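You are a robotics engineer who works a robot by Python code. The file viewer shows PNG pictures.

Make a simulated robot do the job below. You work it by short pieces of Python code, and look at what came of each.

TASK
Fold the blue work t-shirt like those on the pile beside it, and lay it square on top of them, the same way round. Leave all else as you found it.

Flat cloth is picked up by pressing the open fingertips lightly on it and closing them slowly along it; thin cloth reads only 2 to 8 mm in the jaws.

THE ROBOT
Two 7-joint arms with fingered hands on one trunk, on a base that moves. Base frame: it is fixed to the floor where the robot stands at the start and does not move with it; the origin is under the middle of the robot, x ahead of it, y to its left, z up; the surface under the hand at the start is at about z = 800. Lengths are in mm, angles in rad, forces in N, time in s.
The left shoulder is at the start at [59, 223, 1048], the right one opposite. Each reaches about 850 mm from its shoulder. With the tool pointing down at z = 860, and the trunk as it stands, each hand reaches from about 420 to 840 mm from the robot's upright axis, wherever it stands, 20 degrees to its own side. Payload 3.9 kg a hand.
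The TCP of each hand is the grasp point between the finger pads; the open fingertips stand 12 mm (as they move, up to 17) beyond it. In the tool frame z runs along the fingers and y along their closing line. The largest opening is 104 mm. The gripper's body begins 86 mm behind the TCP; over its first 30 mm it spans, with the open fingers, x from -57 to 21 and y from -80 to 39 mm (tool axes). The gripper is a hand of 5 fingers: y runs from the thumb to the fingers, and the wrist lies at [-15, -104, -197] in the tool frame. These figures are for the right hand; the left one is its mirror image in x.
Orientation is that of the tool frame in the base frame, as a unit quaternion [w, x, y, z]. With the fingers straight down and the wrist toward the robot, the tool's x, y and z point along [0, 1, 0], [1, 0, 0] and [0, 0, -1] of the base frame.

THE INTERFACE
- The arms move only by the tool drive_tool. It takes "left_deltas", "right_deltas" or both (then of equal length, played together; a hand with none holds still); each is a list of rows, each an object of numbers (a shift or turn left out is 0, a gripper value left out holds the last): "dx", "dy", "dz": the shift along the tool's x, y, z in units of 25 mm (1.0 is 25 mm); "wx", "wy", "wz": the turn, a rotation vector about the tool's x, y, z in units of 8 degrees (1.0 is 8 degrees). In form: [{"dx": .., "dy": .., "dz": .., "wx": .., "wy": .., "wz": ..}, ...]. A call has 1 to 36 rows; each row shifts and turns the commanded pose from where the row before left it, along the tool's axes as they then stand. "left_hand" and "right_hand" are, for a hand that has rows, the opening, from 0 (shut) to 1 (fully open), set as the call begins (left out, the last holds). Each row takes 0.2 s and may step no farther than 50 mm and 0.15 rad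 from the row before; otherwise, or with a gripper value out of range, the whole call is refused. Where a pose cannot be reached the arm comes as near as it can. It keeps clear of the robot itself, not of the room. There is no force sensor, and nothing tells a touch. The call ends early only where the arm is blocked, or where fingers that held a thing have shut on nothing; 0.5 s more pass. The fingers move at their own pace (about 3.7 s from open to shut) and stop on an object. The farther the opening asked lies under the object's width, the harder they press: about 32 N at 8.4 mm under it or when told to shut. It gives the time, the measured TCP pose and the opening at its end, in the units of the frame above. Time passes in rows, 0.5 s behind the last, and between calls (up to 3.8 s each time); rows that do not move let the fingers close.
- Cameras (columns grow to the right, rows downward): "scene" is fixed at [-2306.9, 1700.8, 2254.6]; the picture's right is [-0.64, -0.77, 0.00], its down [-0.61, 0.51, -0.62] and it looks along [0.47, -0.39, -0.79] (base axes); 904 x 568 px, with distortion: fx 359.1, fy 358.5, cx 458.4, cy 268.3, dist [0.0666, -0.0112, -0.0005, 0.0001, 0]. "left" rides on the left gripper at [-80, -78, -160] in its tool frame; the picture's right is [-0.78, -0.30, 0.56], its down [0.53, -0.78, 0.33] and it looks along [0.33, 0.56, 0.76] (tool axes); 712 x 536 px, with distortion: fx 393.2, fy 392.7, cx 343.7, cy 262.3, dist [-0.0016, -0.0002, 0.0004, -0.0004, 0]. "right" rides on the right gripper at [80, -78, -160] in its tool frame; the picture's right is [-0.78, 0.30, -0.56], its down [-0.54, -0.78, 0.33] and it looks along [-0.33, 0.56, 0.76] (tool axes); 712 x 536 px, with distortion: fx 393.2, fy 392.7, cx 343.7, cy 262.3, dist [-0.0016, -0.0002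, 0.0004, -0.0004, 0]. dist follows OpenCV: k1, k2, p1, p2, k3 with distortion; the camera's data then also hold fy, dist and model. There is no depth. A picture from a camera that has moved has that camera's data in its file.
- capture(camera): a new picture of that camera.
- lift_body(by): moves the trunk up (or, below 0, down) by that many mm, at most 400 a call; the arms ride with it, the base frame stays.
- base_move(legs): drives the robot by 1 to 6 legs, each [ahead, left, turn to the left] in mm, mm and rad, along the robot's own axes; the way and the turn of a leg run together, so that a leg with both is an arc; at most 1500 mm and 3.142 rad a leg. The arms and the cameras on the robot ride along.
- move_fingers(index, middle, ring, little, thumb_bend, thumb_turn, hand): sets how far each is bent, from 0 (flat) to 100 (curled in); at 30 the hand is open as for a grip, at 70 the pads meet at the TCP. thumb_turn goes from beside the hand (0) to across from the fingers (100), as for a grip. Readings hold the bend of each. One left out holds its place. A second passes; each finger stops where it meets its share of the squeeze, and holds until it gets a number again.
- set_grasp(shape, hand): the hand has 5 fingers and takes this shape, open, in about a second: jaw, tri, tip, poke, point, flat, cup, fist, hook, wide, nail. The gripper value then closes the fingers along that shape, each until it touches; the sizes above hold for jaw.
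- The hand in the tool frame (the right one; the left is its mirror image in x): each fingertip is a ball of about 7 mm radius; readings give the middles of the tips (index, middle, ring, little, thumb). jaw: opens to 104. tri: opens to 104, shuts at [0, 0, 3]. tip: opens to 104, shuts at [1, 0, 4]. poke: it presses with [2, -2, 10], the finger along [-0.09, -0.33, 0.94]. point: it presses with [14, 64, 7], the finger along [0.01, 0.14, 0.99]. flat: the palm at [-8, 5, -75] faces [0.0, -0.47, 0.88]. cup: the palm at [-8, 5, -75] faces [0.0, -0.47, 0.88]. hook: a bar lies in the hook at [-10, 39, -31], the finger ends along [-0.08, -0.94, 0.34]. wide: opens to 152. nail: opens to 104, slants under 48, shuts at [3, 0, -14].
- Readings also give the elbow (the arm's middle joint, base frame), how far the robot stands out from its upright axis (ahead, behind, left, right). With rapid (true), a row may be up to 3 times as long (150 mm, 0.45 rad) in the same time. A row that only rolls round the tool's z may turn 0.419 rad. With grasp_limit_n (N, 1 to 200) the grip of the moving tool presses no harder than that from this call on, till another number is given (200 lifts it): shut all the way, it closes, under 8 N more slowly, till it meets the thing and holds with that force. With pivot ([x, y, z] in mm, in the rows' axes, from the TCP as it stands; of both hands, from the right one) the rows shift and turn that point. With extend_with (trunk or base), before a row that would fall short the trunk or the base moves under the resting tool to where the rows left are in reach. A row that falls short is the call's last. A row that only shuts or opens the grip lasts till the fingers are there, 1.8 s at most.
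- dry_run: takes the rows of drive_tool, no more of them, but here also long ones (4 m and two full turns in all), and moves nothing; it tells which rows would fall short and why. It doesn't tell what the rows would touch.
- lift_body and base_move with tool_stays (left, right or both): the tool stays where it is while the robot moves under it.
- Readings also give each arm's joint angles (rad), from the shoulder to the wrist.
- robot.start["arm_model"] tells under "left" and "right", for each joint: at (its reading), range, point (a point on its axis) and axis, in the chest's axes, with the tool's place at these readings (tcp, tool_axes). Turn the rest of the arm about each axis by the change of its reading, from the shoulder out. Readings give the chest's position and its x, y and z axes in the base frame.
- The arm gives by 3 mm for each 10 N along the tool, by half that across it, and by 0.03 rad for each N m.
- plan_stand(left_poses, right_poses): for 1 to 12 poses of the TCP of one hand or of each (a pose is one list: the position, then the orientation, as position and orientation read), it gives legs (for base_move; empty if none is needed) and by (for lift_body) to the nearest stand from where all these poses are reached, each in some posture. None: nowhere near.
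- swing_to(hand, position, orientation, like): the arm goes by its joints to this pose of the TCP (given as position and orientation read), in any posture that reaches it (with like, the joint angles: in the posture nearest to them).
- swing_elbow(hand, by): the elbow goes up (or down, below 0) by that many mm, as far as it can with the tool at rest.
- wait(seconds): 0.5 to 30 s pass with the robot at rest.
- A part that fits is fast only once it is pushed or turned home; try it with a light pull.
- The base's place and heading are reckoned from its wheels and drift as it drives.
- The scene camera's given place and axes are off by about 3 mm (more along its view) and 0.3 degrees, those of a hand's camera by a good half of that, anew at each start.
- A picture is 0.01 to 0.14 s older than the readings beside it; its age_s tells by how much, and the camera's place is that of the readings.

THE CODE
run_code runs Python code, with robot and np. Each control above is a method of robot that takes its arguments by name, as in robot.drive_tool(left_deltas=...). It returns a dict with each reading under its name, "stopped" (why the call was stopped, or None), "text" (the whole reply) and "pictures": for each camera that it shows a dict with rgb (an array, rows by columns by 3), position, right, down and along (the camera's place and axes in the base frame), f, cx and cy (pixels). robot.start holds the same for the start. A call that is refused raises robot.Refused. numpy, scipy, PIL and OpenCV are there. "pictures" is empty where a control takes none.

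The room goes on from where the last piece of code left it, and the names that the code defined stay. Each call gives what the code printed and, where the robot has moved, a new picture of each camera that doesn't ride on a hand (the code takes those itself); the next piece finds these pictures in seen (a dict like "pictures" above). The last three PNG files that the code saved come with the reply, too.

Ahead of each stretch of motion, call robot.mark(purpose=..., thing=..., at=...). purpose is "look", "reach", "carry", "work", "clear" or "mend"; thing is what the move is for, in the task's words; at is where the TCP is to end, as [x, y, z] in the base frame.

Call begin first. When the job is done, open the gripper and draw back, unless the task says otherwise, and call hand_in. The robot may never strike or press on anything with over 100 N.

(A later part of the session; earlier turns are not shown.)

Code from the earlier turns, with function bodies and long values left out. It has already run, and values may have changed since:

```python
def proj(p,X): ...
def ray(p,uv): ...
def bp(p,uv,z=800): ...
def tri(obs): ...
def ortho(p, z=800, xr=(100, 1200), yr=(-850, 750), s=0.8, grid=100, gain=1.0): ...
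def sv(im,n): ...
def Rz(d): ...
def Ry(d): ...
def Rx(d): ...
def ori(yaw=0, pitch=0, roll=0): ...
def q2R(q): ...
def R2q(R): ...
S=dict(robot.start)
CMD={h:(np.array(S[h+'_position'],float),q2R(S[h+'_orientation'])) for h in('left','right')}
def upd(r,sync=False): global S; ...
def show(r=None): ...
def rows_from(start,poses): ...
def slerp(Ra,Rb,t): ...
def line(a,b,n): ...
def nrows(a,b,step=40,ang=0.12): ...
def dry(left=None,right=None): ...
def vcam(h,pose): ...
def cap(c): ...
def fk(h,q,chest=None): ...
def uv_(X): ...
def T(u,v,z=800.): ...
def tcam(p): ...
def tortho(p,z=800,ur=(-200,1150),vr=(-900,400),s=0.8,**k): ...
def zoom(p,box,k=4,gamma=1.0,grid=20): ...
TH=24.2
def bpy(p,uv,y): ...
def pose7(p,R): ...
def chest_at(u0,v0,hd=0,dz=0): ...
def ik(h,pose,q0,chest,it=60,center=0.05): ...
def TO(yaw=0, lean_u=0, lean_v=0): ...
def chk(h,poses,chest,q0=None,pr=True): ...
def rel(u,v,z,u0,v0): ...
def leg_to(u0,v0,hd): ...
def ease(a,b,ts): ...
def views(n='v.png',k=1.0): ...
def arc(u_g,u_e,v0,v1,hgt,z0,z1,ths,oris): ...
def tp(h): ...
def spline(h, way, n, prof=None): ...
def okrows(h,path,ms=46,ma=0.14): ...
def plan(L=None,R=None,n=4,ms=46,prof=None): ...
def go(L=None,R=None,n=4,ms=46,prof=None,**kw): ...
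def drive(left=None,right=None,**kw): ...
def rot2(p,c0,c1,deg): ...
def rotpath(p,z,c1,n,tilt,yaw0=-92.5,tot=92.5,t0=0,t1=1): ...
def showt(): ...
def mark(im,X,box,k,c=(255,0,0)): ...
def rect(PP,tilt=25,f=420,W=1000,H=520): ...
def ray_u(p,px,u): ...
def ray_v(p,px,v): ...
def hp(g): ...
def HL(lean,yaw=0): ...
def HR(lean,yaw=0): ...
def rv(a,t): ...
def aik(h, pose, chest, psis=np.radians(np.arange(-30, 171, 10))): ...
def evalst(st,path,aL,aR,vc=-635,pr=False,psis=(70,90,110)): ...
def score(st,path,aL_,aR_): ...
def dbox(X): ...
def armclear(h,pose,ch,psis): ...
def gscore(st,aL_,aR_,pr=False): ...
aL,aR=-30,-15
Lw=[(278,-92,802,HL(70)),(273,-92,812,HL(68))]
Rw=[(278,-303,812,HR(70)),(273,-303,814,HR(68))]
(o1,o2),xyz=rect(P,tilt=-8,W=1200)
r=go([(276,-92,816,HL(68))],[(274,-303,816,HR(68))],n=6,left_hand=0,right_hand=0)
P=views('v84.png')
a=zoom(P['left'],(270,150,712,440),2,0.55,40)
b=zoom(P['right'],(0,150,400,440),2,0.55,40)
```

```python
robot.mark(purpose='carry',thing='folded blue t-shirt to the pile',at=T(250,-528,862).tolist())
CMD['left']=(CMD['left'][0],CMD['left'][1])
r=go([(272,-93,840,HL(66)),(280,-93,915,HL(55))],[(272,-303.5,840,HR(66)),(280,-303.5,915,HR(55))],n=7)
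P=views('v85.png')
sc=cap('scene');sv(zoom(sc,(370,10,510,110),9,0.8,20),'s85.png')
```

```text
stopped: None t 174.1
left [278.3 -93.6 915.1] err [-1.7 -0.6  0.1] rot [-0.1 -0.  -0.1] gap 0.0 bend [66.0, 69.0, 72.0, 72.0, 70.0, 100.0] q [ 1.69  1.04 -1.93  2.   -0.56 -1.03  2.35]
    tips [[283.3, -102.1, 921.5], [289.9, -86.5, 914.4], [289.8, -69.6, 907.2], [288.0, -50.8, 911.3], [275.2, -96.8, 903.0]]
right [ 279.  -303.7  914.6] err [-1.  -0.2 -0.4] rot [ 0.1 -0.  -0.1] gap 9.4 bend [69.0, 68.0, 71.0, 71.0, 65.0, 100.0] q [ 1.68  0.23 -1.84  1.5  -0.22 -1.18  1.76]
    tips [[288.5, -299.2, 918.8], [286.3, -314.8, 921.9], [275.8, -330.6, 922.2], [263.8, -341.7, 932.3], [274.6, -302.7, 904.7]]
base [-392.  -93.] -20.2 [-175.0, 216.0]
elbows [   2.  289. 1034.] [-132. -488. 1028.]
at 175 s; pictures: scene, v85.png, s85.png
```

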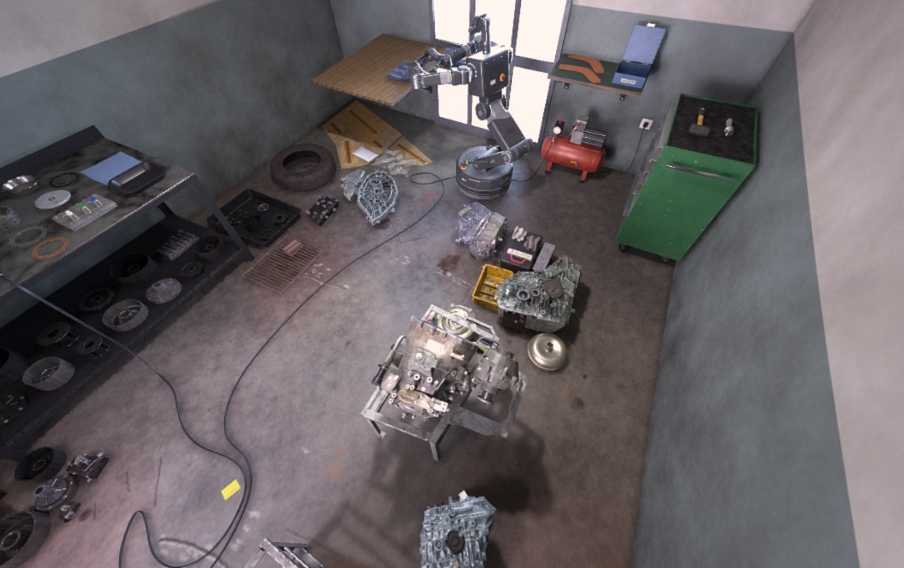

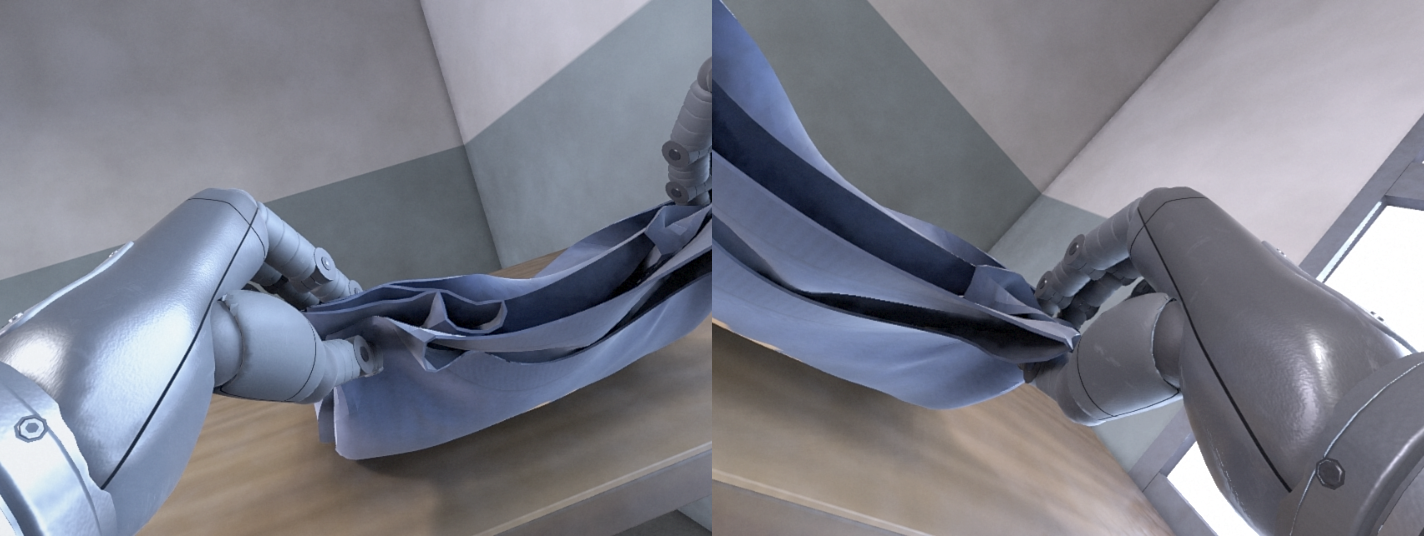

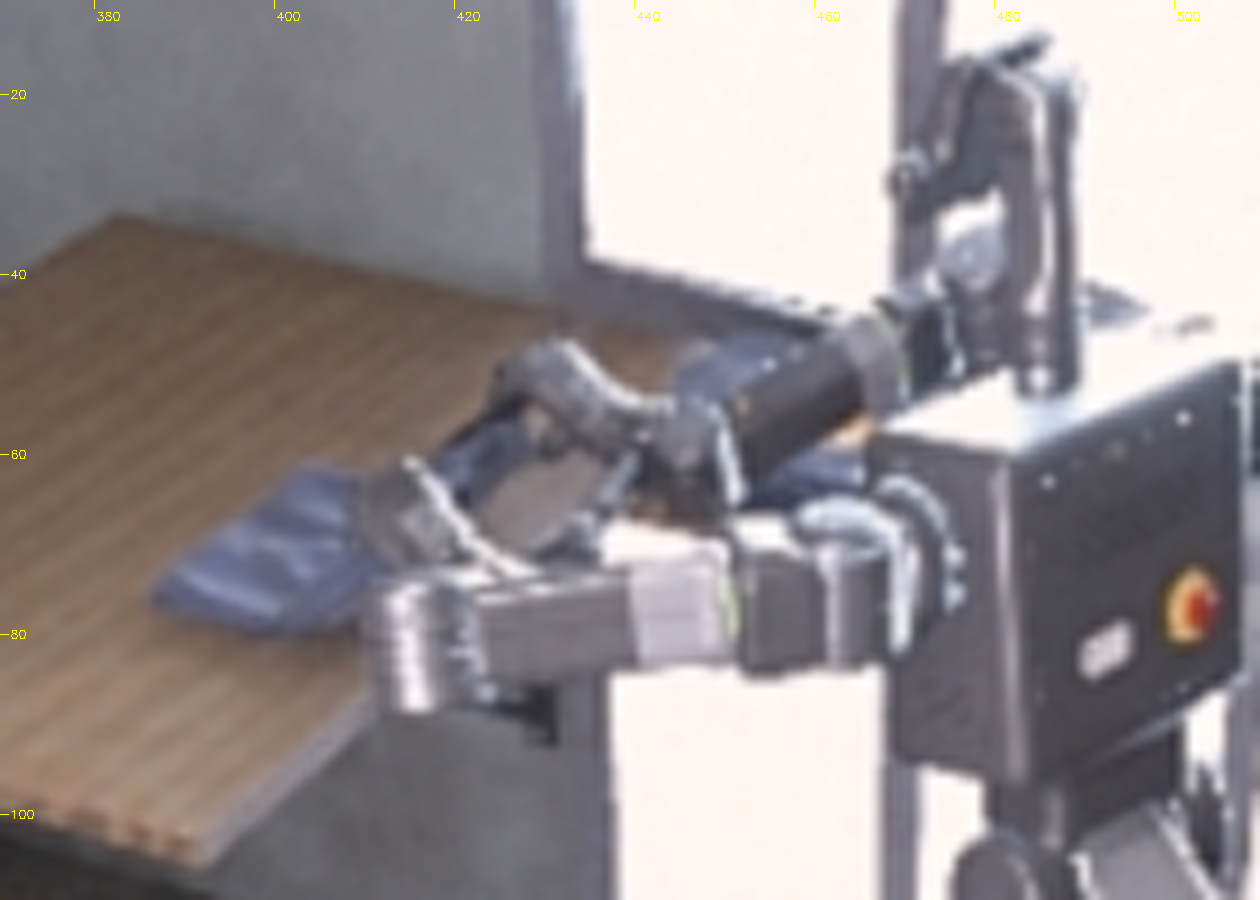

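```python
def evalst(st,path,aL,aR,vc=-633,pr=False,psis=(70,90,110),hw=105):
    ch=chest_at(*st);Rb=Rz(TH+st[2]);o0=T(st[0],st[1],0);out=[]
    for (u,z,le) in path:
        row=[]
        for h,vv,a in(('left',vc+hw,aL),('right',vc-hw,aR)):
            pose=(T(u,vv,z),TO(0,le)@Ry(a));o=aik(h,pose,ch,np.radians(psis))
            if o is None: row=None;break
            w=Rb.T@(pose[0]+pose[1]@np.array([15 if h=='left' else -15,-104,-197])-o0)
            row.append((o[1][1],min(x[3][1] for x in o),o[0][5],w))
            if pr: print(h,u,z,le,'m',[round(float(x[1]),2) for x in o],np.round(o[1][2],2),'elb',np.round(o[1][3]),'d',round(o[0][5]),'wrist(rob)',np.round(w))
        if row is None: out.append(None);continue
        out.append((min(row[0][0],row[1][0]),row[1][1],max(row[0][2],row[1][2]),row[0][3][0]))
    return out
pathA=[(-42,1160,15),(-38,1110,12),(40,1045,4),(110,985,-6)]
pathB=[(110,985,-6),(252,864,-22),(330,905,-22)]
for nm,pa,us in(('A',pathA,(-480,-450,-420,-392,-360)),('B',pathB,(-250,-210,-170,-130,-90))):
    rs=[(round(float(score((u0,v0,hd,dz),pa,aL,aR)),2),u0,v0,hd,dz) for u0 in us for v0 in(-93,-120,-150,-180) for hd in(-14,-20,-26,-32,-38) for dz in(0,120)]
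    rs.sort(reverse=True);print(nm,rs[:10])
print(score((-392,-93,-20,120),pathA,aL,aR))
evalst((-392,-93,-20,120),pathA,aL,aR,pr=True)
```

```text
A [(0.48, -450, -150, -20, 120), (0.44, -420, -150, -26, 120), (0.42, -420, -120, -26, 120), (0.31, -420, -150, -26, 0), (0.28, -450, -150, -26, 120), (0.26, -420, -150, -20, 120), (0.25, -450, -180, -26, 0), (0.21, -450, -150, -20, 0), (0.19, -392, -120, -26, 120), (0.15, -480, -150, -20, 120)]
B [(0.25, -170, -150, -26, 120), (0.2, -90, -120, -38, 120), (0.19, -130, -150, -32, 120), (0.16, -170, -180, -26, 120), (0.12, -170, -150, -26, 0), (0.11, -130, -180, -38, 120), (0.09, -130, -150, -32, 0), (0.08, -210, -180, -14, 120), (0.05, -170, -180, -20, 120), (0.04, -170, -180, -26, 0)]
-0.7428475708930441
left -42 1160 15 m [-0.11, -0.05, -0.02] [ 1.95 -0.45 -1.35  1.26  0.67 -1.7   2.03] elb [ -53. -150. 1233.] d 533 wrist(rob) [ 305. -233. 1291.]
right -42 1160 15 m [0.89, 0.75, 0.51] [-0.13  1.82  0.55  1.62  1.73 -0.86 -0.2 ] elb [-480. -633. 1250.] d 464 wrist(rob) [ 395. -504. 1321.]
left -38 1110 12 m [-0.07, -0.02, -0.01] [ 1.88 -0.42 -1.43  1.3   0.68 -1.65  2.11] elb [ -43. -146. 1210.] d 526 wrist(rob) [ 316. -229. 1248.]
right -38 1110 12 m [0.87, 0.8, 0.57] [-0.35  1.77  0.71  1.65  1.62 -0.85 -0.16] elb [-473. -640. 1228.] d 458 wrist(rob) [ 407. -499. 1278.]
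left 40 1045 4 m [0.06, 0.09, 0.08] [ 1.79 -0.31 -1.52  1.18  0.77 -1.39  2.06] elb [ -15. -120. 1185.] d 546 wrist(rob) [ 408. -196. 1200.]
right 40 1045 4 m [0.86, 0.85, 0.42] [ 1.99  1.15 -1.72  1.39  1.49 -0.93 -0.15] elb [-374. -647. 1202.] d 510 wrist(rob) [ 504. -464. 1231.]
left 110 985 -6 m [0.09, 0.11, 0.09] [ 1.73 -0.29 -1.58  0.89  0.97 -1.12  1.87] elb [ -10. -115. 1163.] d 586 wrist(rob) [ 501. -162. 1158.]
right 110 985 -6 m [0.83, 0.9, 0.51] [ 1.79  0.81 -1.59  0.93  1.49 -1.02 -0.3 ] elb [-264. -615. 1179.] d 581 wrist(rob) [ 602. -429. 1189.]
at 175 s; pictures: none, as the robot has not moved
```

```python
r=robot.lift_body(by=120);upd(r,True);showt()
print(S['chest position'],S['chest axes'])
r=go([(300,-93,1100,HL(38)),(315,-93,1168,HL(22))],[(300,-303.5,1100,HR(38)),(315,-303.5,1168,HR(22))],n=9)
P=views('v86.png')
sc=cap('scene');sv(zoom(sc,(370,0,510,110),9,0.8,20),'s86.png')
```

```text
stopped: None t 176.6
left [ 280.   -93.  1034.2] err [0. 0. 0.] rot [0. 0. 0.] gap 0.0 bend [66.0, 69.0, 72.0, 72.0, 70.0, 100.0] q [ 0.66  0.8  -0.73  1.83 -0.48 -0.64  1.66]
    tips [[285.0, -101.5, 1040.5], [291.6, -85.9, 1033.6], [291.4, -69.0, 1026.4], [289.6, -50.2, 1030.6], [276.9, -96.2, 1022.1]]
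right [ 280.8 -304.4 1033.8] err [0. 0. 0.] rot [0. 0. 0.] gap 4.4 bend [68.0, 68.0, 71.0, 71.0, 67.0, 100.0] q [ 0.92  0.04 -0.85  1.31 -0.61 -0.74  1.01]
    tips [[290.7, -299.5, 1037.9], [286.6, -317.3, 1040.9], [276.8, -331.2, 1039.8], [264.8, -342.2, 1050.4], [277.1, -304.2, 1023.2]]
base [-392.  -93.] -20.2 [-295.0, 96.0]
elbows [-79. 269. 997.] [-203. -399.  983.]
[-337.3, -247.1, 1180.9] [[0.9967, 0.0731, -0.0366], [-0.0732, 0.9973, -0.0016], [0.0364, 0.0043, 0.9993]]
stopped: None t 179.9
left [ 313.7  -93.7 1169.7] err [-1.3 -0.7  1.7] rot [-0.1  0.1  0.1] gap 0.0 bend [66.0, 70.0, 72.0, 72.0, 70.0, 100.0] q [ 1.38  0.79 -0.88  1.59  0.79 -1.1   1.11]
    tips [[319.9, -102.5, 1170.9], [322.8, -85.7, 1162.2], [318.3, -70.3, 1156.2], [319.8, -50.9, 1161.3], [303.6, -96.3, 1160.9]]
right [ 313.3 -303.8 1169.7] err [-1.7 -0.3  1.7] rot [-0.2 -0.3 -0. ] gap 0.0 bend [68.0, 70.0, 72.0, 72.0, 69.0, 100.0] q [ 1.67 -0.13 -1.05  0.69  0.55 -1.08  0.42]
    tips [[322.7, -298.9, 1166.8], [318.6, -315.8, 1170.5], [309.1, -330.9, 1175.5], [306.3, -342.5, 1191.7], [302.8, -302.7, 1161.5]]
base [-392.  -93.] -20.2 [-295.0, 96.0]
elbows [1.000e+00 2.350e+02 1.138e+03] [-129. -367. 1210.]
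at 181 s; pictures: scene, v86.png, s86.png
```

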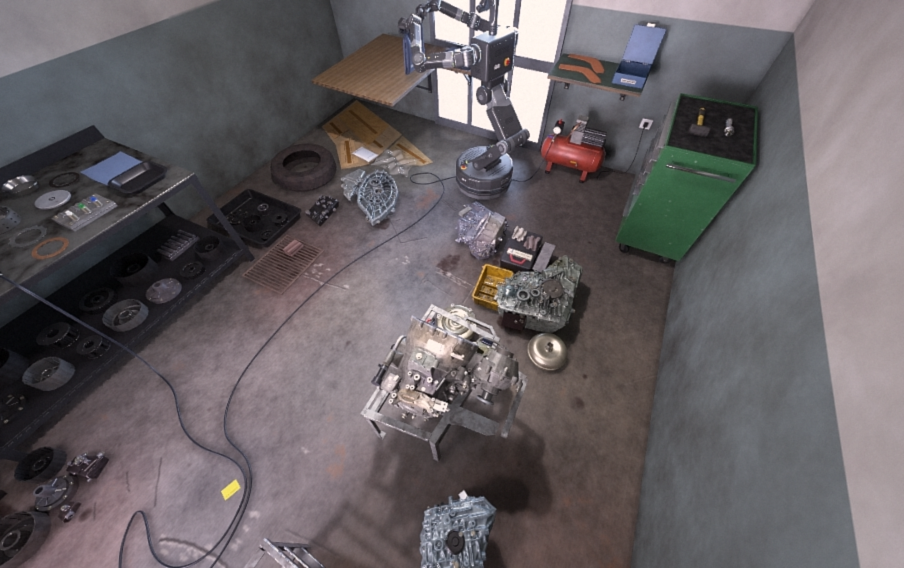

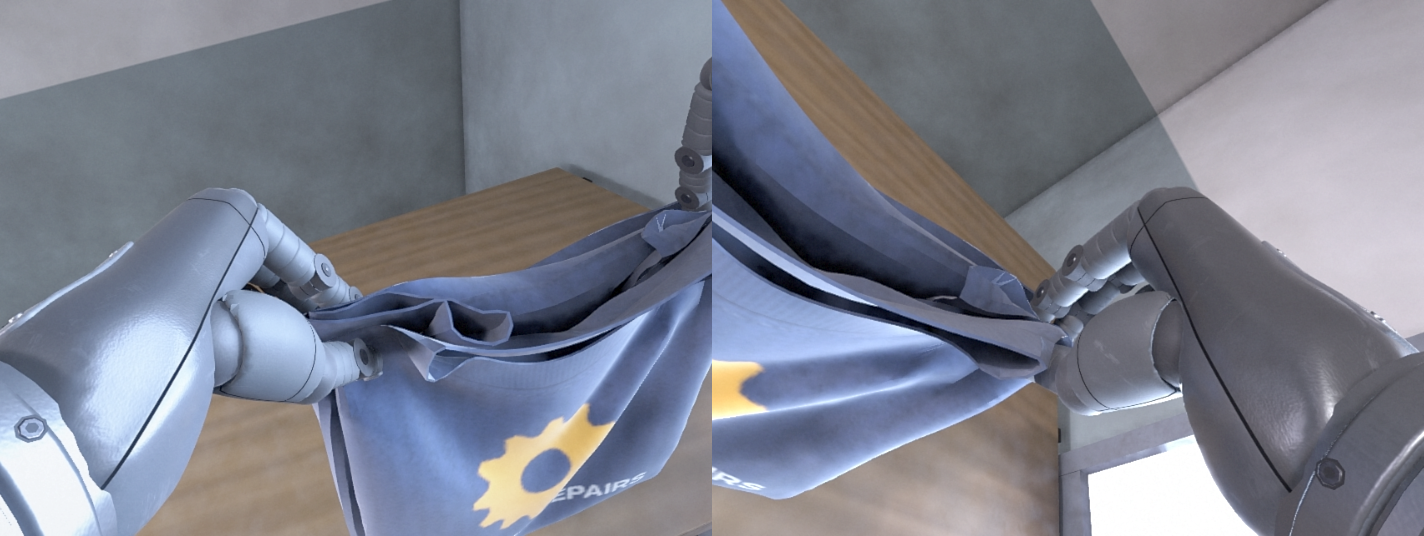

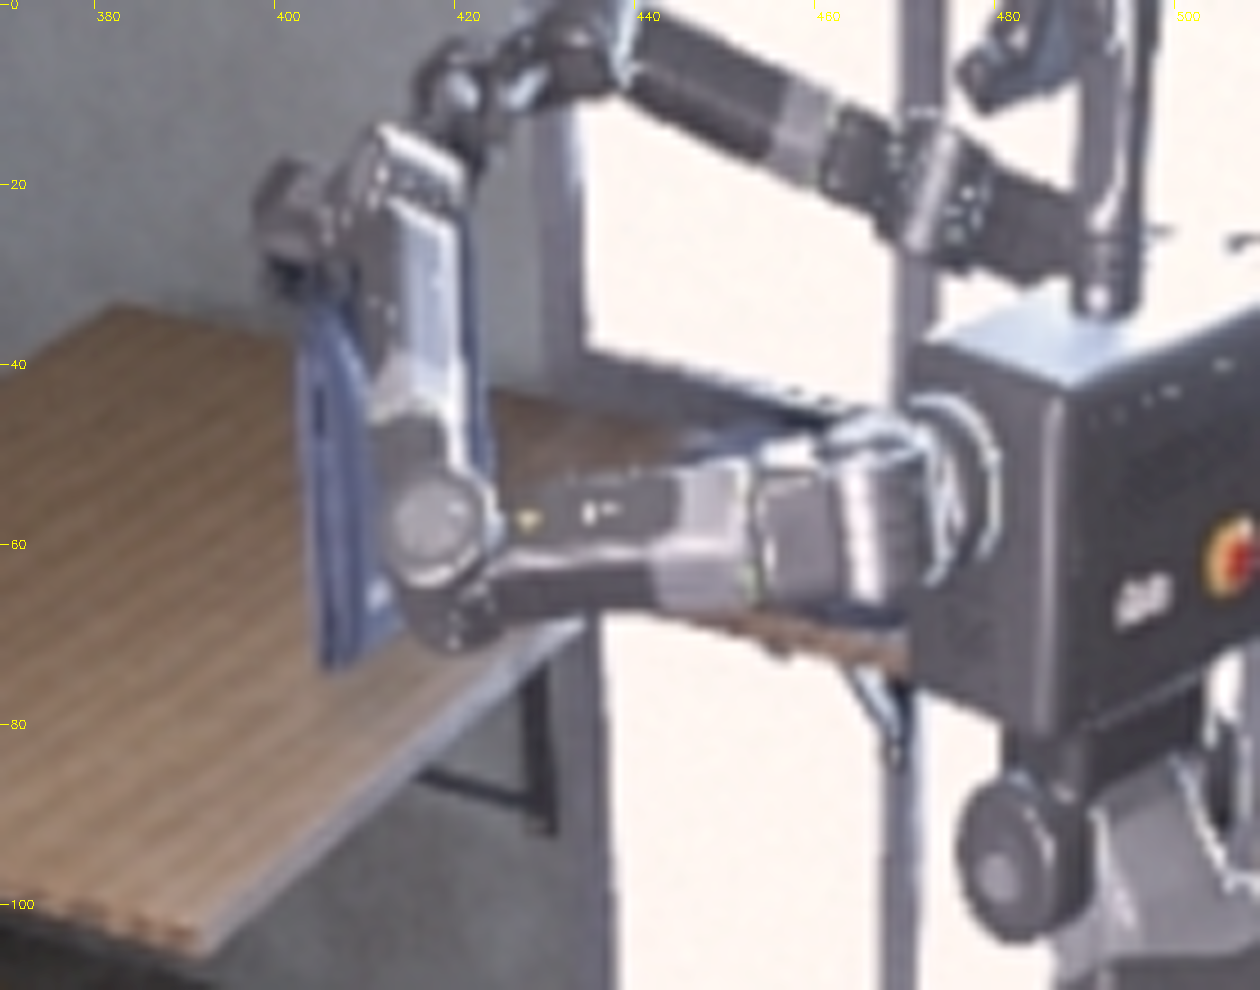

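```python
a=zoom(P['left'],(300,180,712,536),2,0.7,40);b=zoom(P['right'],(0,180,400,536),2,0.7,40)
sv(np.hstack([a,b]),'z86.png')
X,e=tri([(P['left'],(658,474)),(P['right'],(70,499))]);print(np.round(uv_(X)),e)
X,e=tri([(P['left'],(645,476)),(P['right'],(52,489))]);print('S',np.round(uv_(X)),e)
x,y,hh=S['robot x, y, heading'];Rb=Rz(np.degrees(hh))
CH1p=Rb.T@(np.array(S['chest position'])-[x,y,0]);CH1R=Rb.T@np.array(S['chest axes']).T;print(CH1p)
def chest_at(u0,v0,hd=0,dz=0):
    Rb=Rz(TH+hd); return (T(u0,v0,0)+Rb@CH1p,Rb@CH1R)
for nm,pa,us in(('A',pathA,(-440,-410,-380,-350)),('B',pathB,(-210,-170,-130,-90,-50))):
    rs=[(round(float(score((u0,v0,hd,0),pa,aL,aR)),2),u0,v0,hd) for u0 in us for v0 in(-120,-145,-170,-195) for hd in(-14,-20,-26,-32,-38)]
    rs.sort(reverse=True);print(nm,rs[:10])
```

```text
[ 294. -313.  923.] [array([-0.2, -0.4]), array([-0.3,  0.4])]
S [ 291. -293.  939.] [array([-0.5, -0.8]), array([-0.6,  0.9])]
[-1.70905436e+01 -7.23409398e-01  1.18080000e+03]
A [(0.63, -410, -170, -26), (0.5, -380, -145, -26), (0.49, -440, -170, -20), (0.45, -410, -170, -20), (0.37, -380, -170, -26), (0.22, -410, -145, -20), (0.2, -350, -120, -32), (0.2, -410, -195, -32), (0.2, -440, -170, -14), (0.17, -380, -120, -26)]
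B [(0.09, -170, -170, -20), (-0.05, -130, -145, -26), (-0.08, -170, -195, -20), (-0.2, -90, -120, -32), (-0.21, -130, -195, -32), (-0.21, -170, -170, -14), (-0.23, -130, -170, -26), (-0.25, -210, -195, -14), (-0.31, -90, -170, -38), (-0.31, -170, -195, -14)]
at 181 s; pictures: z86.png
```

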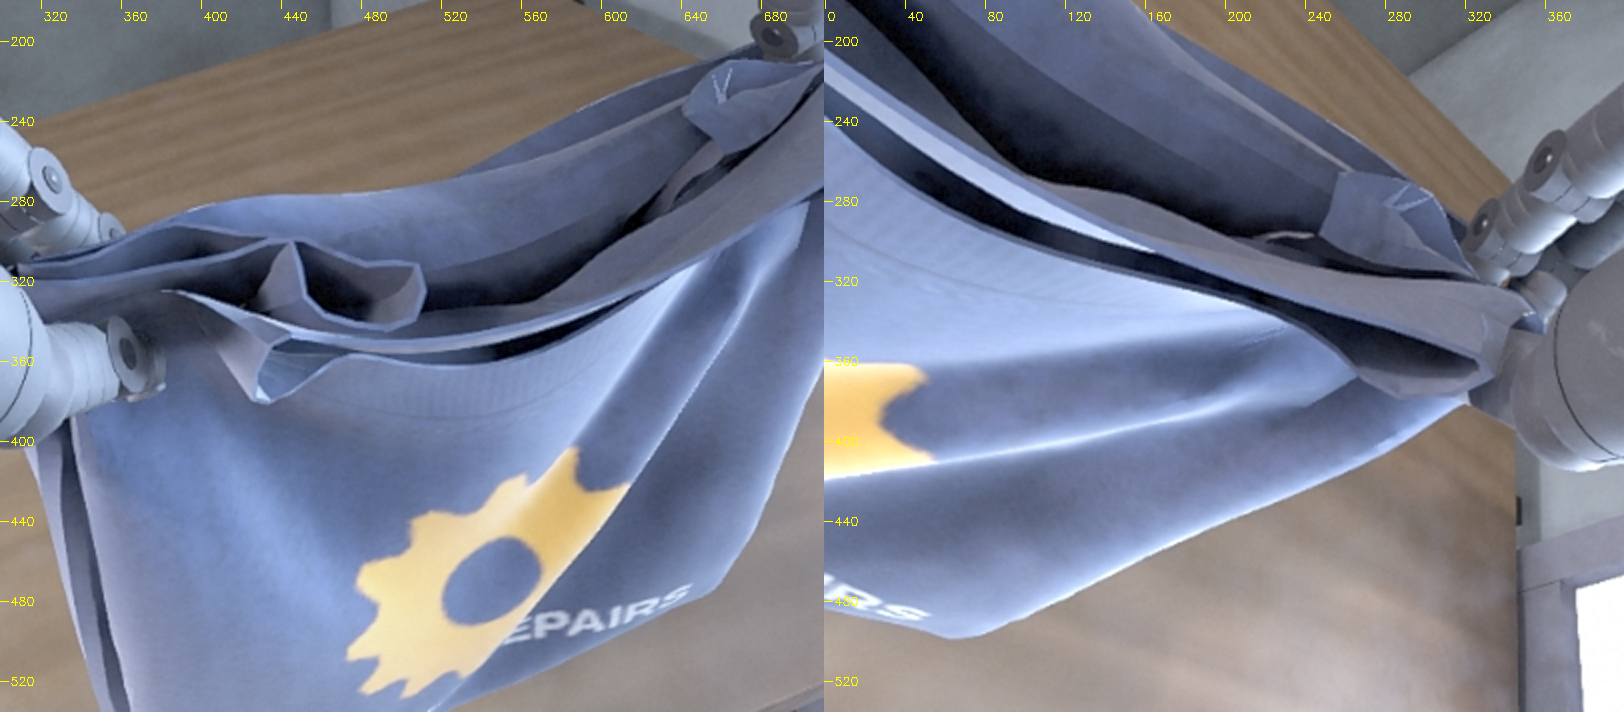

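```python
print('bottom',np.round(ray_v(sc,(406,76.8),-62)),'top',np.round(ray_v(sc,(403,35),-93)),proj(sc,CMD['left'][0]))
r=robot.base_move(legs=[leg_to(-400,-165,-25)]);upd(r,True);showt()
l,rr=tp('left'),tp('right')
Lw=[(190,-330,1175,HL(22)),(50,-440,1178,HL(24)),(-20,-485,1178,HL(25))]
Rw=[(190,-542,1175,HR(22)),(50,-653,1178,HR(24)),(-20,-699,1178,HR(25))]
pl,pr=plan(Lw,Rw,18);print(len(pl),dry(pl,pr))
print([round(float(np.linalg.norm(a[0]-b[0]))) for a,b in zip(pl,pr)])
```

```text
bottom [313. -62. 870.] top [ 317.  -93. 1151.] [402.93995714  32.49692265]
stopped: None t 182.3
left [ 304.1 -222.1 1169.8] err [0. 0. 0.] rot [0. 0. 0.] gap 0.0 bend [67.0, 70.0, 72.0, 72.0, 70.0, 100.0] q [ 1.38  0.79 -0.88  1.59  0.8  -1.1   1.1 ]
    tips [[308.7, -230.1, 1169.9], [312.7, -215.8, 1162.7], [310.5, -199.1, 1156.3], [313.5, -179.9, 1161.3], [292.3, -223.0, 1159.9]]
right [ 286.3 -430.4 1169.7] err [0. 0. 0.] rot [0. 0. 0.] gap 0.0 bend [68.0, 70.0, 72.0, 72.0, 69.0, 100.0] q [ 1.67 -0.13 -1.05  0.69  0.55 -1.08  0.42]
    tips [[294.9, -427.8, 1166.1], [291.3, -443.4, 1170.4], [280.0, -457.1, 1175.6], [276.3, -468.4, 1191.8], [276.7, -429.8, 1161.6]]
base [-401. -171.] -24.9 [-295.0, 96.0]
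elbows [  20.  130. 1138.] [-159. -458. 1210.]
18 every row is in reach
left fingertips at the last pose, as now bent (base frame): [[189.0, -458.0, 1177.0], [186.0, -442.0, 1169.0], [176.0, -428.0, 1163.0], [169.0, -411.0, 1167.0], [172.0, -458.0, 1166.0]]
right fingertips at the last pose, as now bent (base frame): [[276.0, -641.0, 1174.0], [280.0, -657.0, 1178.0], [277.0, -674.0, 1183.0], [278.0, -686.0, 1198.0], [261.0, -651.0, 1168.0]]
[210, 210, 211, 211, 212, 212, 212, 213, 213, 213, 213, 213, 213, 213, 214, 214, 214, 214]
at 182 s; pictures: scene
```

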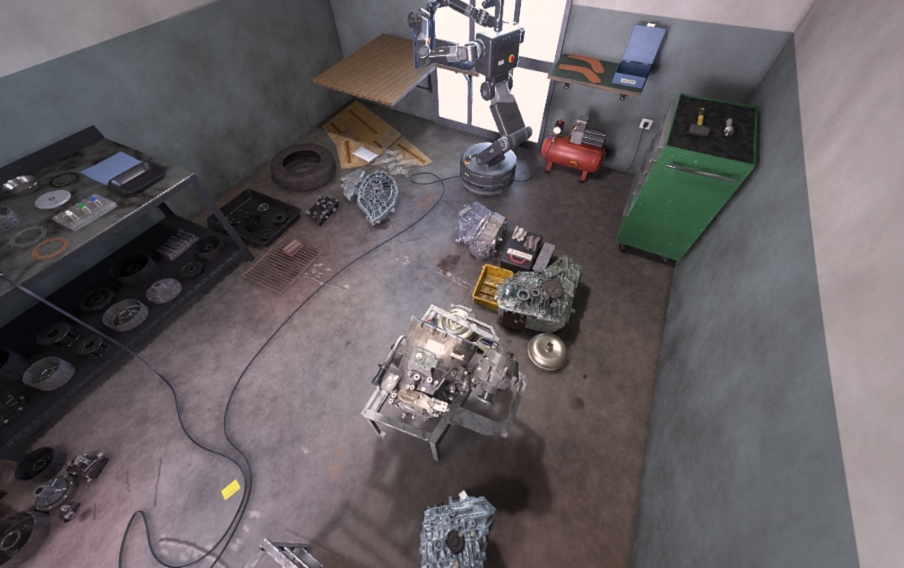

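```python
Pa={c:cap(c) for c in('left','right')}
pl,pr=plan(Lw,Rw,18,prof=lambda t:0.5-0.5*np.cos(np.pi*t)) 
print(len(pl),dry(pl,pr)[:30])
r=drive(pl,pr);showt()
P=views('v87.png')
sv((255*(np.hstack([Pa['left']['rgb'],Pa['right']['rgb']])/255.)**0.75).astype(np.uint8),'v87a.png')
sc=cap('scene');sv(zoom(sc,(400,0,540,110),9,0.8,20),'s87.png')
```

```text
21 every row is in reach
left fin
stopped: None t 188.7
left [ -19.5 -485.8 1176.4] err [ 0.5 -0.8 -1.6] rot [ 0.2 -0.1 -0. ] gap 0.0 bend [67.0, 70.0, 72.0, 72.0, 70.0, 100.0] q [ 1.83 -0.   -1.45  1.8   0.62 -1.82  2.11]
    tips [[-15.7, -494.1, 1177.3], [-11.0, -478.9, 1169.8], [-14.2, -462.3, 1163.3], [-13.0, -442.9, 1168.5], [-30.6, -487.6, 1165.9]]
right [ -19.8 -700.3 1177.6] err [ 0.2 -1.3 -0.4] rot [0.2 0.  0.3] gap 0.0 bend [66.0, 70.0, 72.0, 72.0, 70.0, 100.0] q [ 1.32  1.1  -0.76  1.82  1.11 -1.12  0.18]
    tips [[-10.8, -695.3, 1174.6], [-14.3, -713.8, 1178.4], [-24.1, -727.5, 1183.0], [-27.6, -739.3, 1198.9], [-27.9, -699.1, 1168.7]]
base [-401. -171.] -24.9 [-295.0, 96.0]
elbows [  -8. -126. 1257.] [-449. -705. 1148.]
at 189 s; pictures: scene, v87.png, v87a.png, s87.png
```

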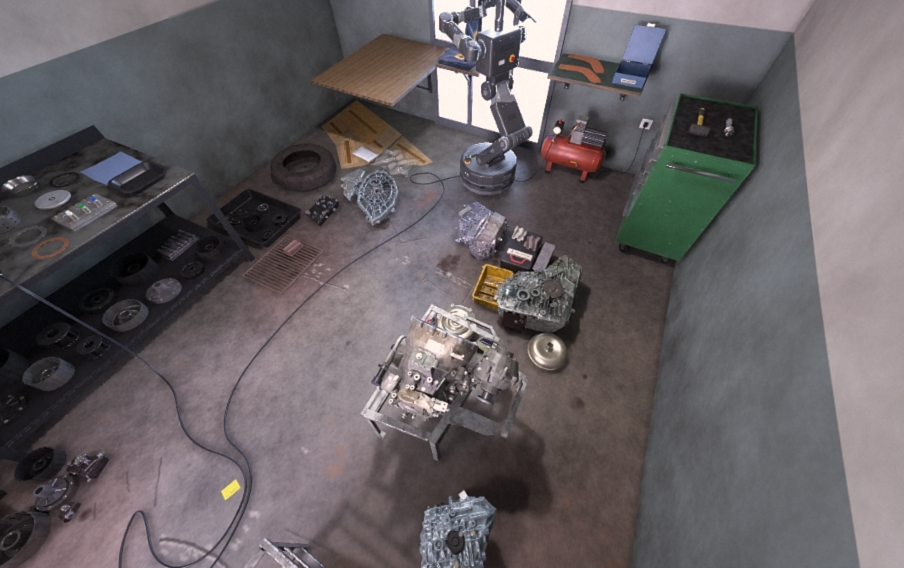

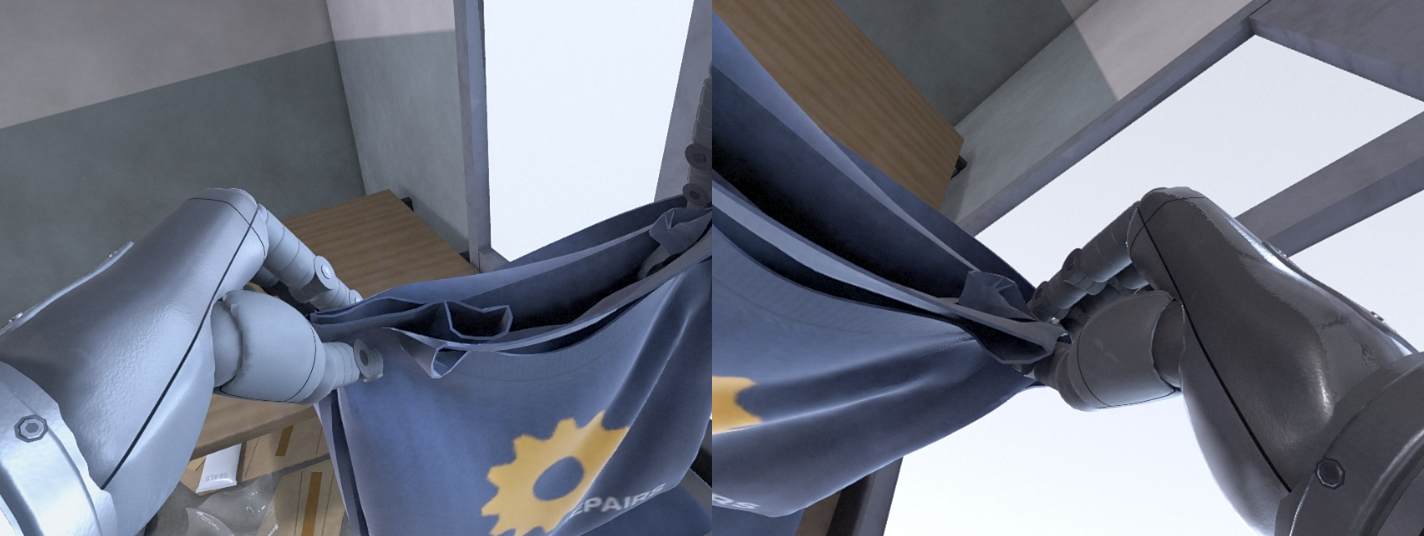

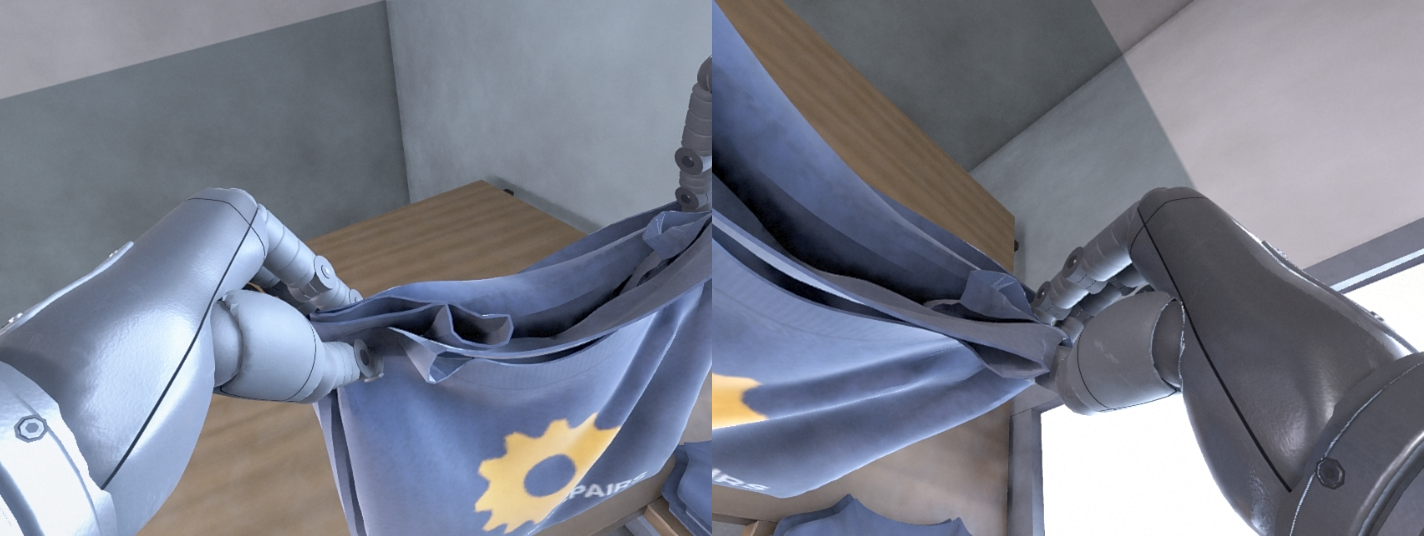

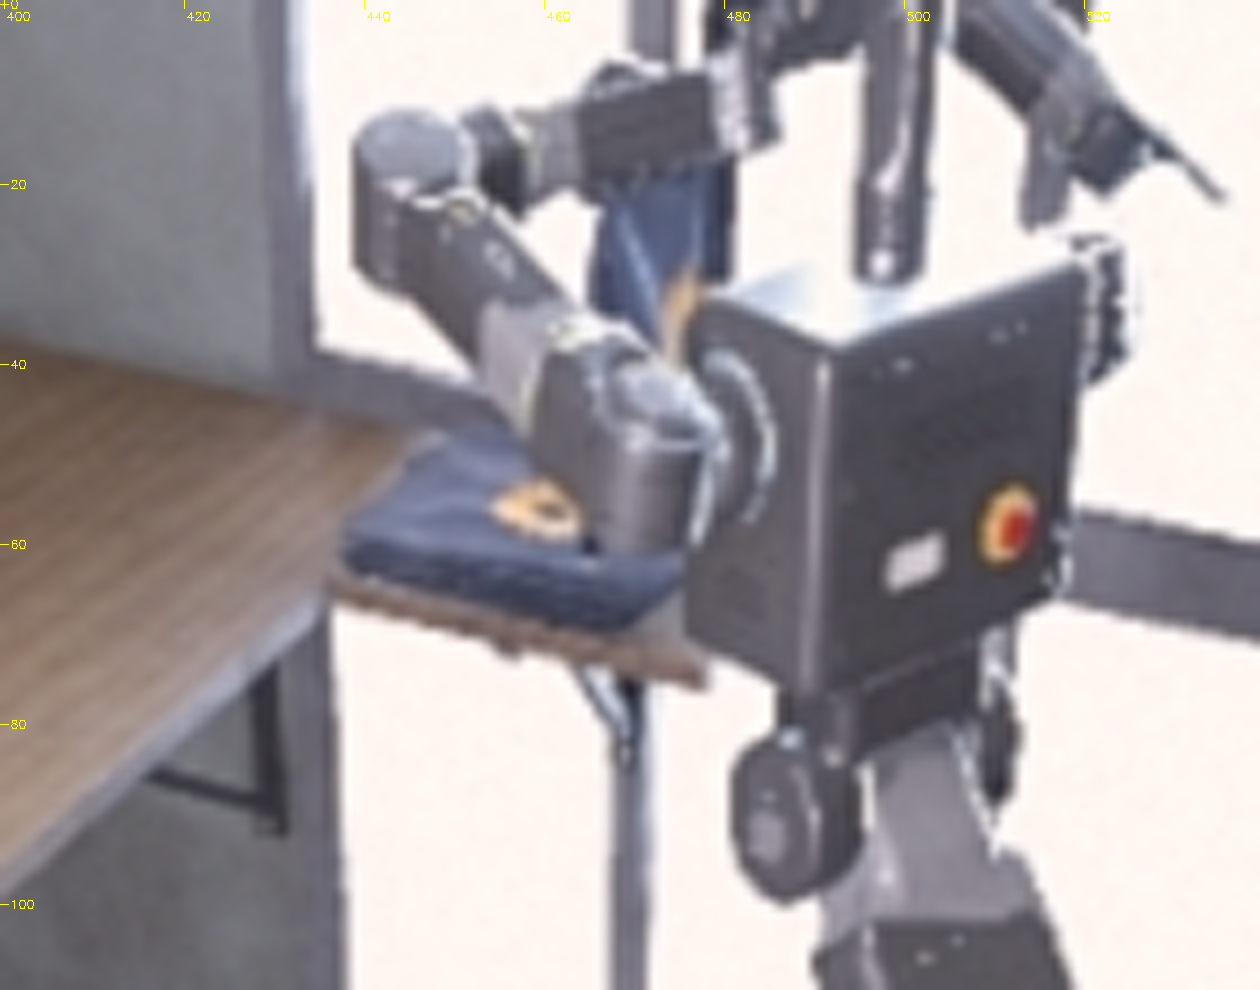

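```python
a=zoom(Pa['left'],(600,400,712,536),5,0.6,20);b=zoom(Pa['right'],(0,400,300,536),5,0.6,20)
sv(np.hstack([a,b]),'z87a.png')
a=zoom(P['left'],(560,380,712,536),4,0.5,20);b=zoom(P['right'],(0,380,220,536),4,0.5,20)
sv(np.hstack([a,b]),'z87.png')
o=tortho(Pa['right'],828,(150,400),(-850,-430),2.5,grid=50,gain=1.5);sv(o,'o87.png')
```

```text
at 189 s; pictures: z87.png, o87.png
```

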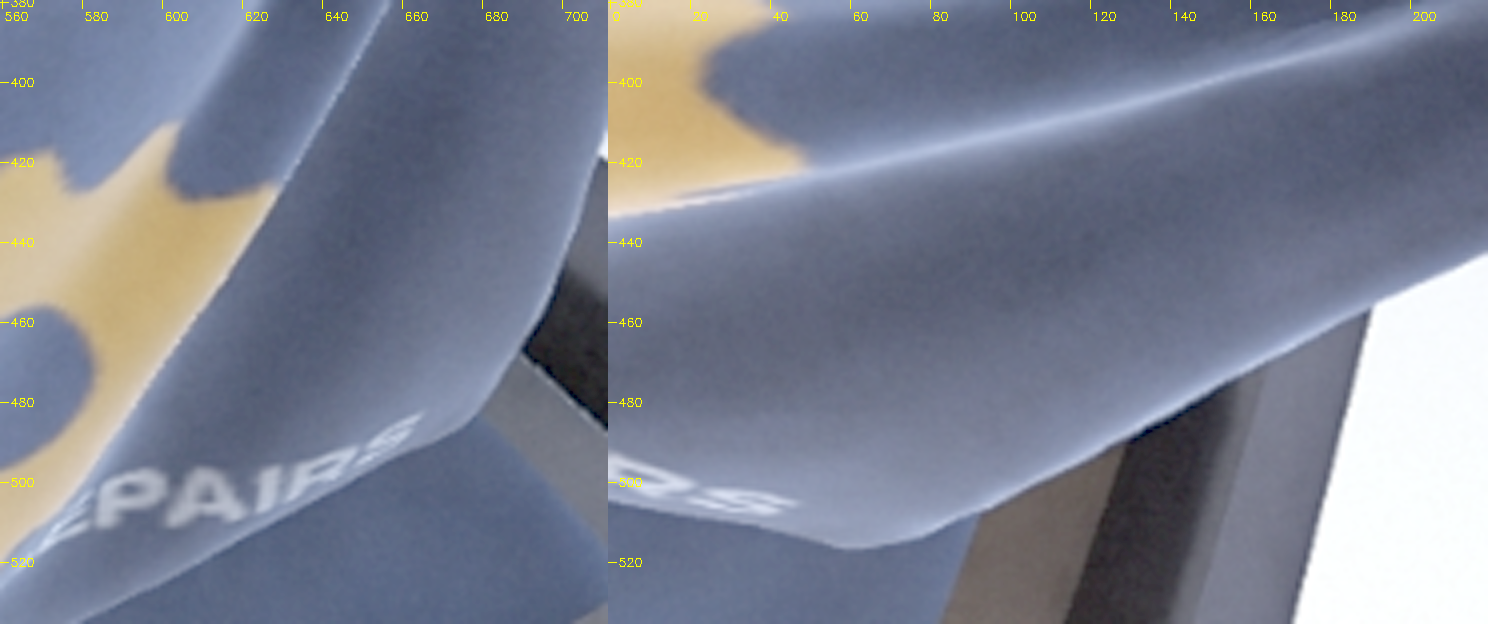

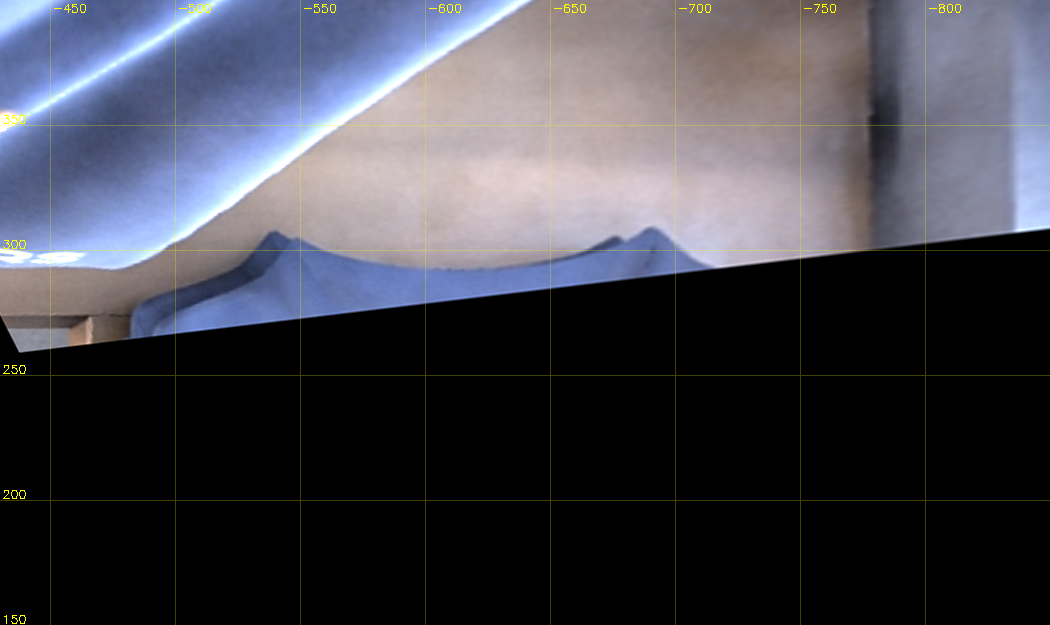

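```python
X,e=tri([(P['left'],(674,486)),(P['right'],(66,516))]);print('corner',np.round(uv_(X)),e)
X,e=tri([(P['left'],(662,484)),(P['right'],(45,505))]);print('S',np.round(uv_(X)),e)
X,e=tri([(P['left'],(641,490)),(P['right'],(12,500))]);print('R',np.round(uv_(X)),e)
X,e=tri([(P['left'],(603,410)),(P['right'],(40,381))]);print('gear tooth',np.round(uv_(X)),e)
X,e=tri([(P['left'],(629,425)),(P['right'],(49,419))]);print('gear tooth2',np.round(uv_(X)),e)
for px in[(580,535),(620,513),(660,492),(575,511),(600,505),(630,496),(662,484),(557,478),(482,520),(352,535),(340,440)]:
    print(px,[np.round(ray_u(P['left'],px,u)).tolist() for u in(-50,-40,-30,-20)])
for px in[(92,509),(84,535)]: print('pile right edge',np.round(uv_(bp(P['right'],px,826))))
for px in[(682,486),(710,518),(700,535)]: print('pile edge L cam',np.round(uv_(bp(P['left'],px,826))))
for px in[(100,503),(150,477),(200,452),(300,395)]: print('right side',px,[np.round(ray_u(P['right'],px,u)).tolist() for u in(-40,-30,-20)])
for h in P: print(h,np.round(uv_(P[h]['position'])))
```

```text
corner [ -30. -719.  909.] [array([-0.9, -1.2]), array([-0.8,  1.6])]
S [ -40. -689.  947.] [array([-0.5, -0.6]), array([-0.5,  0.9])]
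R [ -42. -668.  953.] [array([1.3, 1.6]), array([ 1.2, -2.2])]
gear tooth [ -38. -621. 1072.] [array([-0.1, -0.2]), array([-0.2,  0.2])]
gear tooth2 [ -44. -637. 1056.] [array([-0.2, -0.3]), array([-0.3,  0.4])]
(580, 535) [[-50.0, -609.0, 947.0], [-40.0, -620.0, 916.0], [-30.0, -632.0, 885.0], [-20.0, -643.0, 854.0]]
(620, 513) [[-50.0, -641.0, 956.0], [-40.0, -655.0, 926.0], [-30.0, -669.0, 896.0], [-20.0, -684.0, 866.0]]
(660, 492) [[-50.0, -673.0, 964.0], [-40.0, -690.0, 935.0], [-30.0, -707.0, 905.0], [-20.0, -724.0, 876.0]]
(575, 511) [[-50.0, -601.0, 988.0], [-40.0, -611.0, 960.0], [-30.0, -622.0, 933.0], [-20.0, -633.0, 905.0]]
(600, 505) [[-50.0, -621.0, 982.0], [-40.0, -633.0, 954.0], [-30.0, -646.0, 926.0], [-20.0, -658.0, 898.0]]
(630, 496) [[-50.0, -646.0, 977.0], [-40.0, -660.0, 949.0], [-30.0, -675.0, 920.0], [-20.0, -690.0, 892.0]]
(662, 484) [[-50.0, -672.0, 976.0], [-40.0, -689.0, 947.0], [-30.0, -706.0, 919.0], [-20.0, -723.0, 890.0]]
(557, 478) [[-50.0, -583.0, 1040.0], [-40.0, -592.0, 1018.0], [-30.0, -602.0, 995.0], [-20.0, -611.0, 972.0]]
(482, 520) [[-50.0, -532.0, 1025.0], [-40.0, -537.0, 1001.0], [-30.0, -541.0, 977.0], [-20.0, -546.0, 953.0]]
(352, 535) [[-50.0, -454.0, 1065.0], [-40.0, -452.0, 1044.0], [-30.0, -451.0, 1023.0], [-20.0, -449.0, 1002.0]]
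(340, 440) [[-50.0, -466.0, 1146.0], [-40.0, -465.0, 1133.0], [-30.0, -464.0, 1119.0], [-20.0, -464.0, 1105.0]]
pile right edge [   9. -771.  826.]
pile right edge [ -12. -773.  826.]
pile edge L cam [  -5. -777.  826.]
pile edge L cam [ -37. -773.  826.]
pile edge L cam [ -45. -752.  826.]
right side (100, 503) [[-40.0, -710.0, 976.0], [-30.0, -722.0, 949.0], [-20.0, -734.0, 922.0]]
right side (150, 477) [[-40.0, -708.0, 1030.0], [-30.0, -720.0, 1008.0], [-20.0, -732.0, 986.0]]
right side (200, 452) [[-40.0, -708.0, 1075.0], [-30.0, -720.0, 1057.0], [-20.0, -732.0, 1039.0]]
right side (300, 395) [[-40.0, -703.0, 1153.0], [-30.0, -715.0, 1142.0], [-20.0, -726.0, 1131.0]]
left [-165. -476. 1304.]
right [-147. -582. 1266.]
at 189 s; pictures: none, as the robot has not moved
```

```python
vL,vR=-528,-742
def both(path,dvl=0,dvr=0):
    return [(u,vL+dvl,z,HL(le)) for u,z,le in path],[(u,vR+dvr,z,HR(le)) for u,z,le in path]
Lw,Rw=both([(-41,1160,19),(-42,1135,15),(-32,1118,12)])
ease=lambda t:0.5-0.5*np.cos(np.pi*t)
r=go(Lw,Rw,n=12,prof=lambda t:0.5*t+0.5*ease(t))
P=views('v88.png')
sc=cap('scene');sv(zoom(sc,(420,0,520,90),12,0.8,20),'s88.png')
```

```text
stopped: None t 192.0
left [ -31.6 -528.8 1116. ] err [ 0.4 -0.8 -2. ] rot [ 0.1  0.1 -0. ] gap 0.0 bend [67.0, 69.0, 72.0, 72.0, 70.0, 100.0] q [ 1.84 -0.08 -1.56  1.62  0.82 -1.62  2.25]
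    tips [[-25.9, -537.5, 1116.2], [-23.4, -522.3, 1107.0], [-29.6, -505.6, 1102.7], [-27.0, -486.0, 1106.8], [-43.1, -531.6, 1109.2]]
right [ -31.6 -744.  1117.4] err [ 0.4 -2.  -0.6] rot [ 0.2 -0.1  0.2] gap 0.0 bend [66.0, 70.0, 72.0, 72.0, 70.0, 100.0] q [ 1.31  1.08 -0.82  1.66  1.19 -1.22 -0.02]
    tips [[-23.4, -739.0, 1112.4], [-26.0, -757.5, 1116.9], [-34.6, -771.2, 1123.7], [-34.5, -782.9, 1140.0], [-41.4, -742.8, 1110.5]]
base [-401. -171.] -24.9 [-295.0, 96.0]
elbows [ -22. -149. 1256.] [-443. -703. 1145.]
at 193 s; pictures: scene, v88.png, s88.png
```

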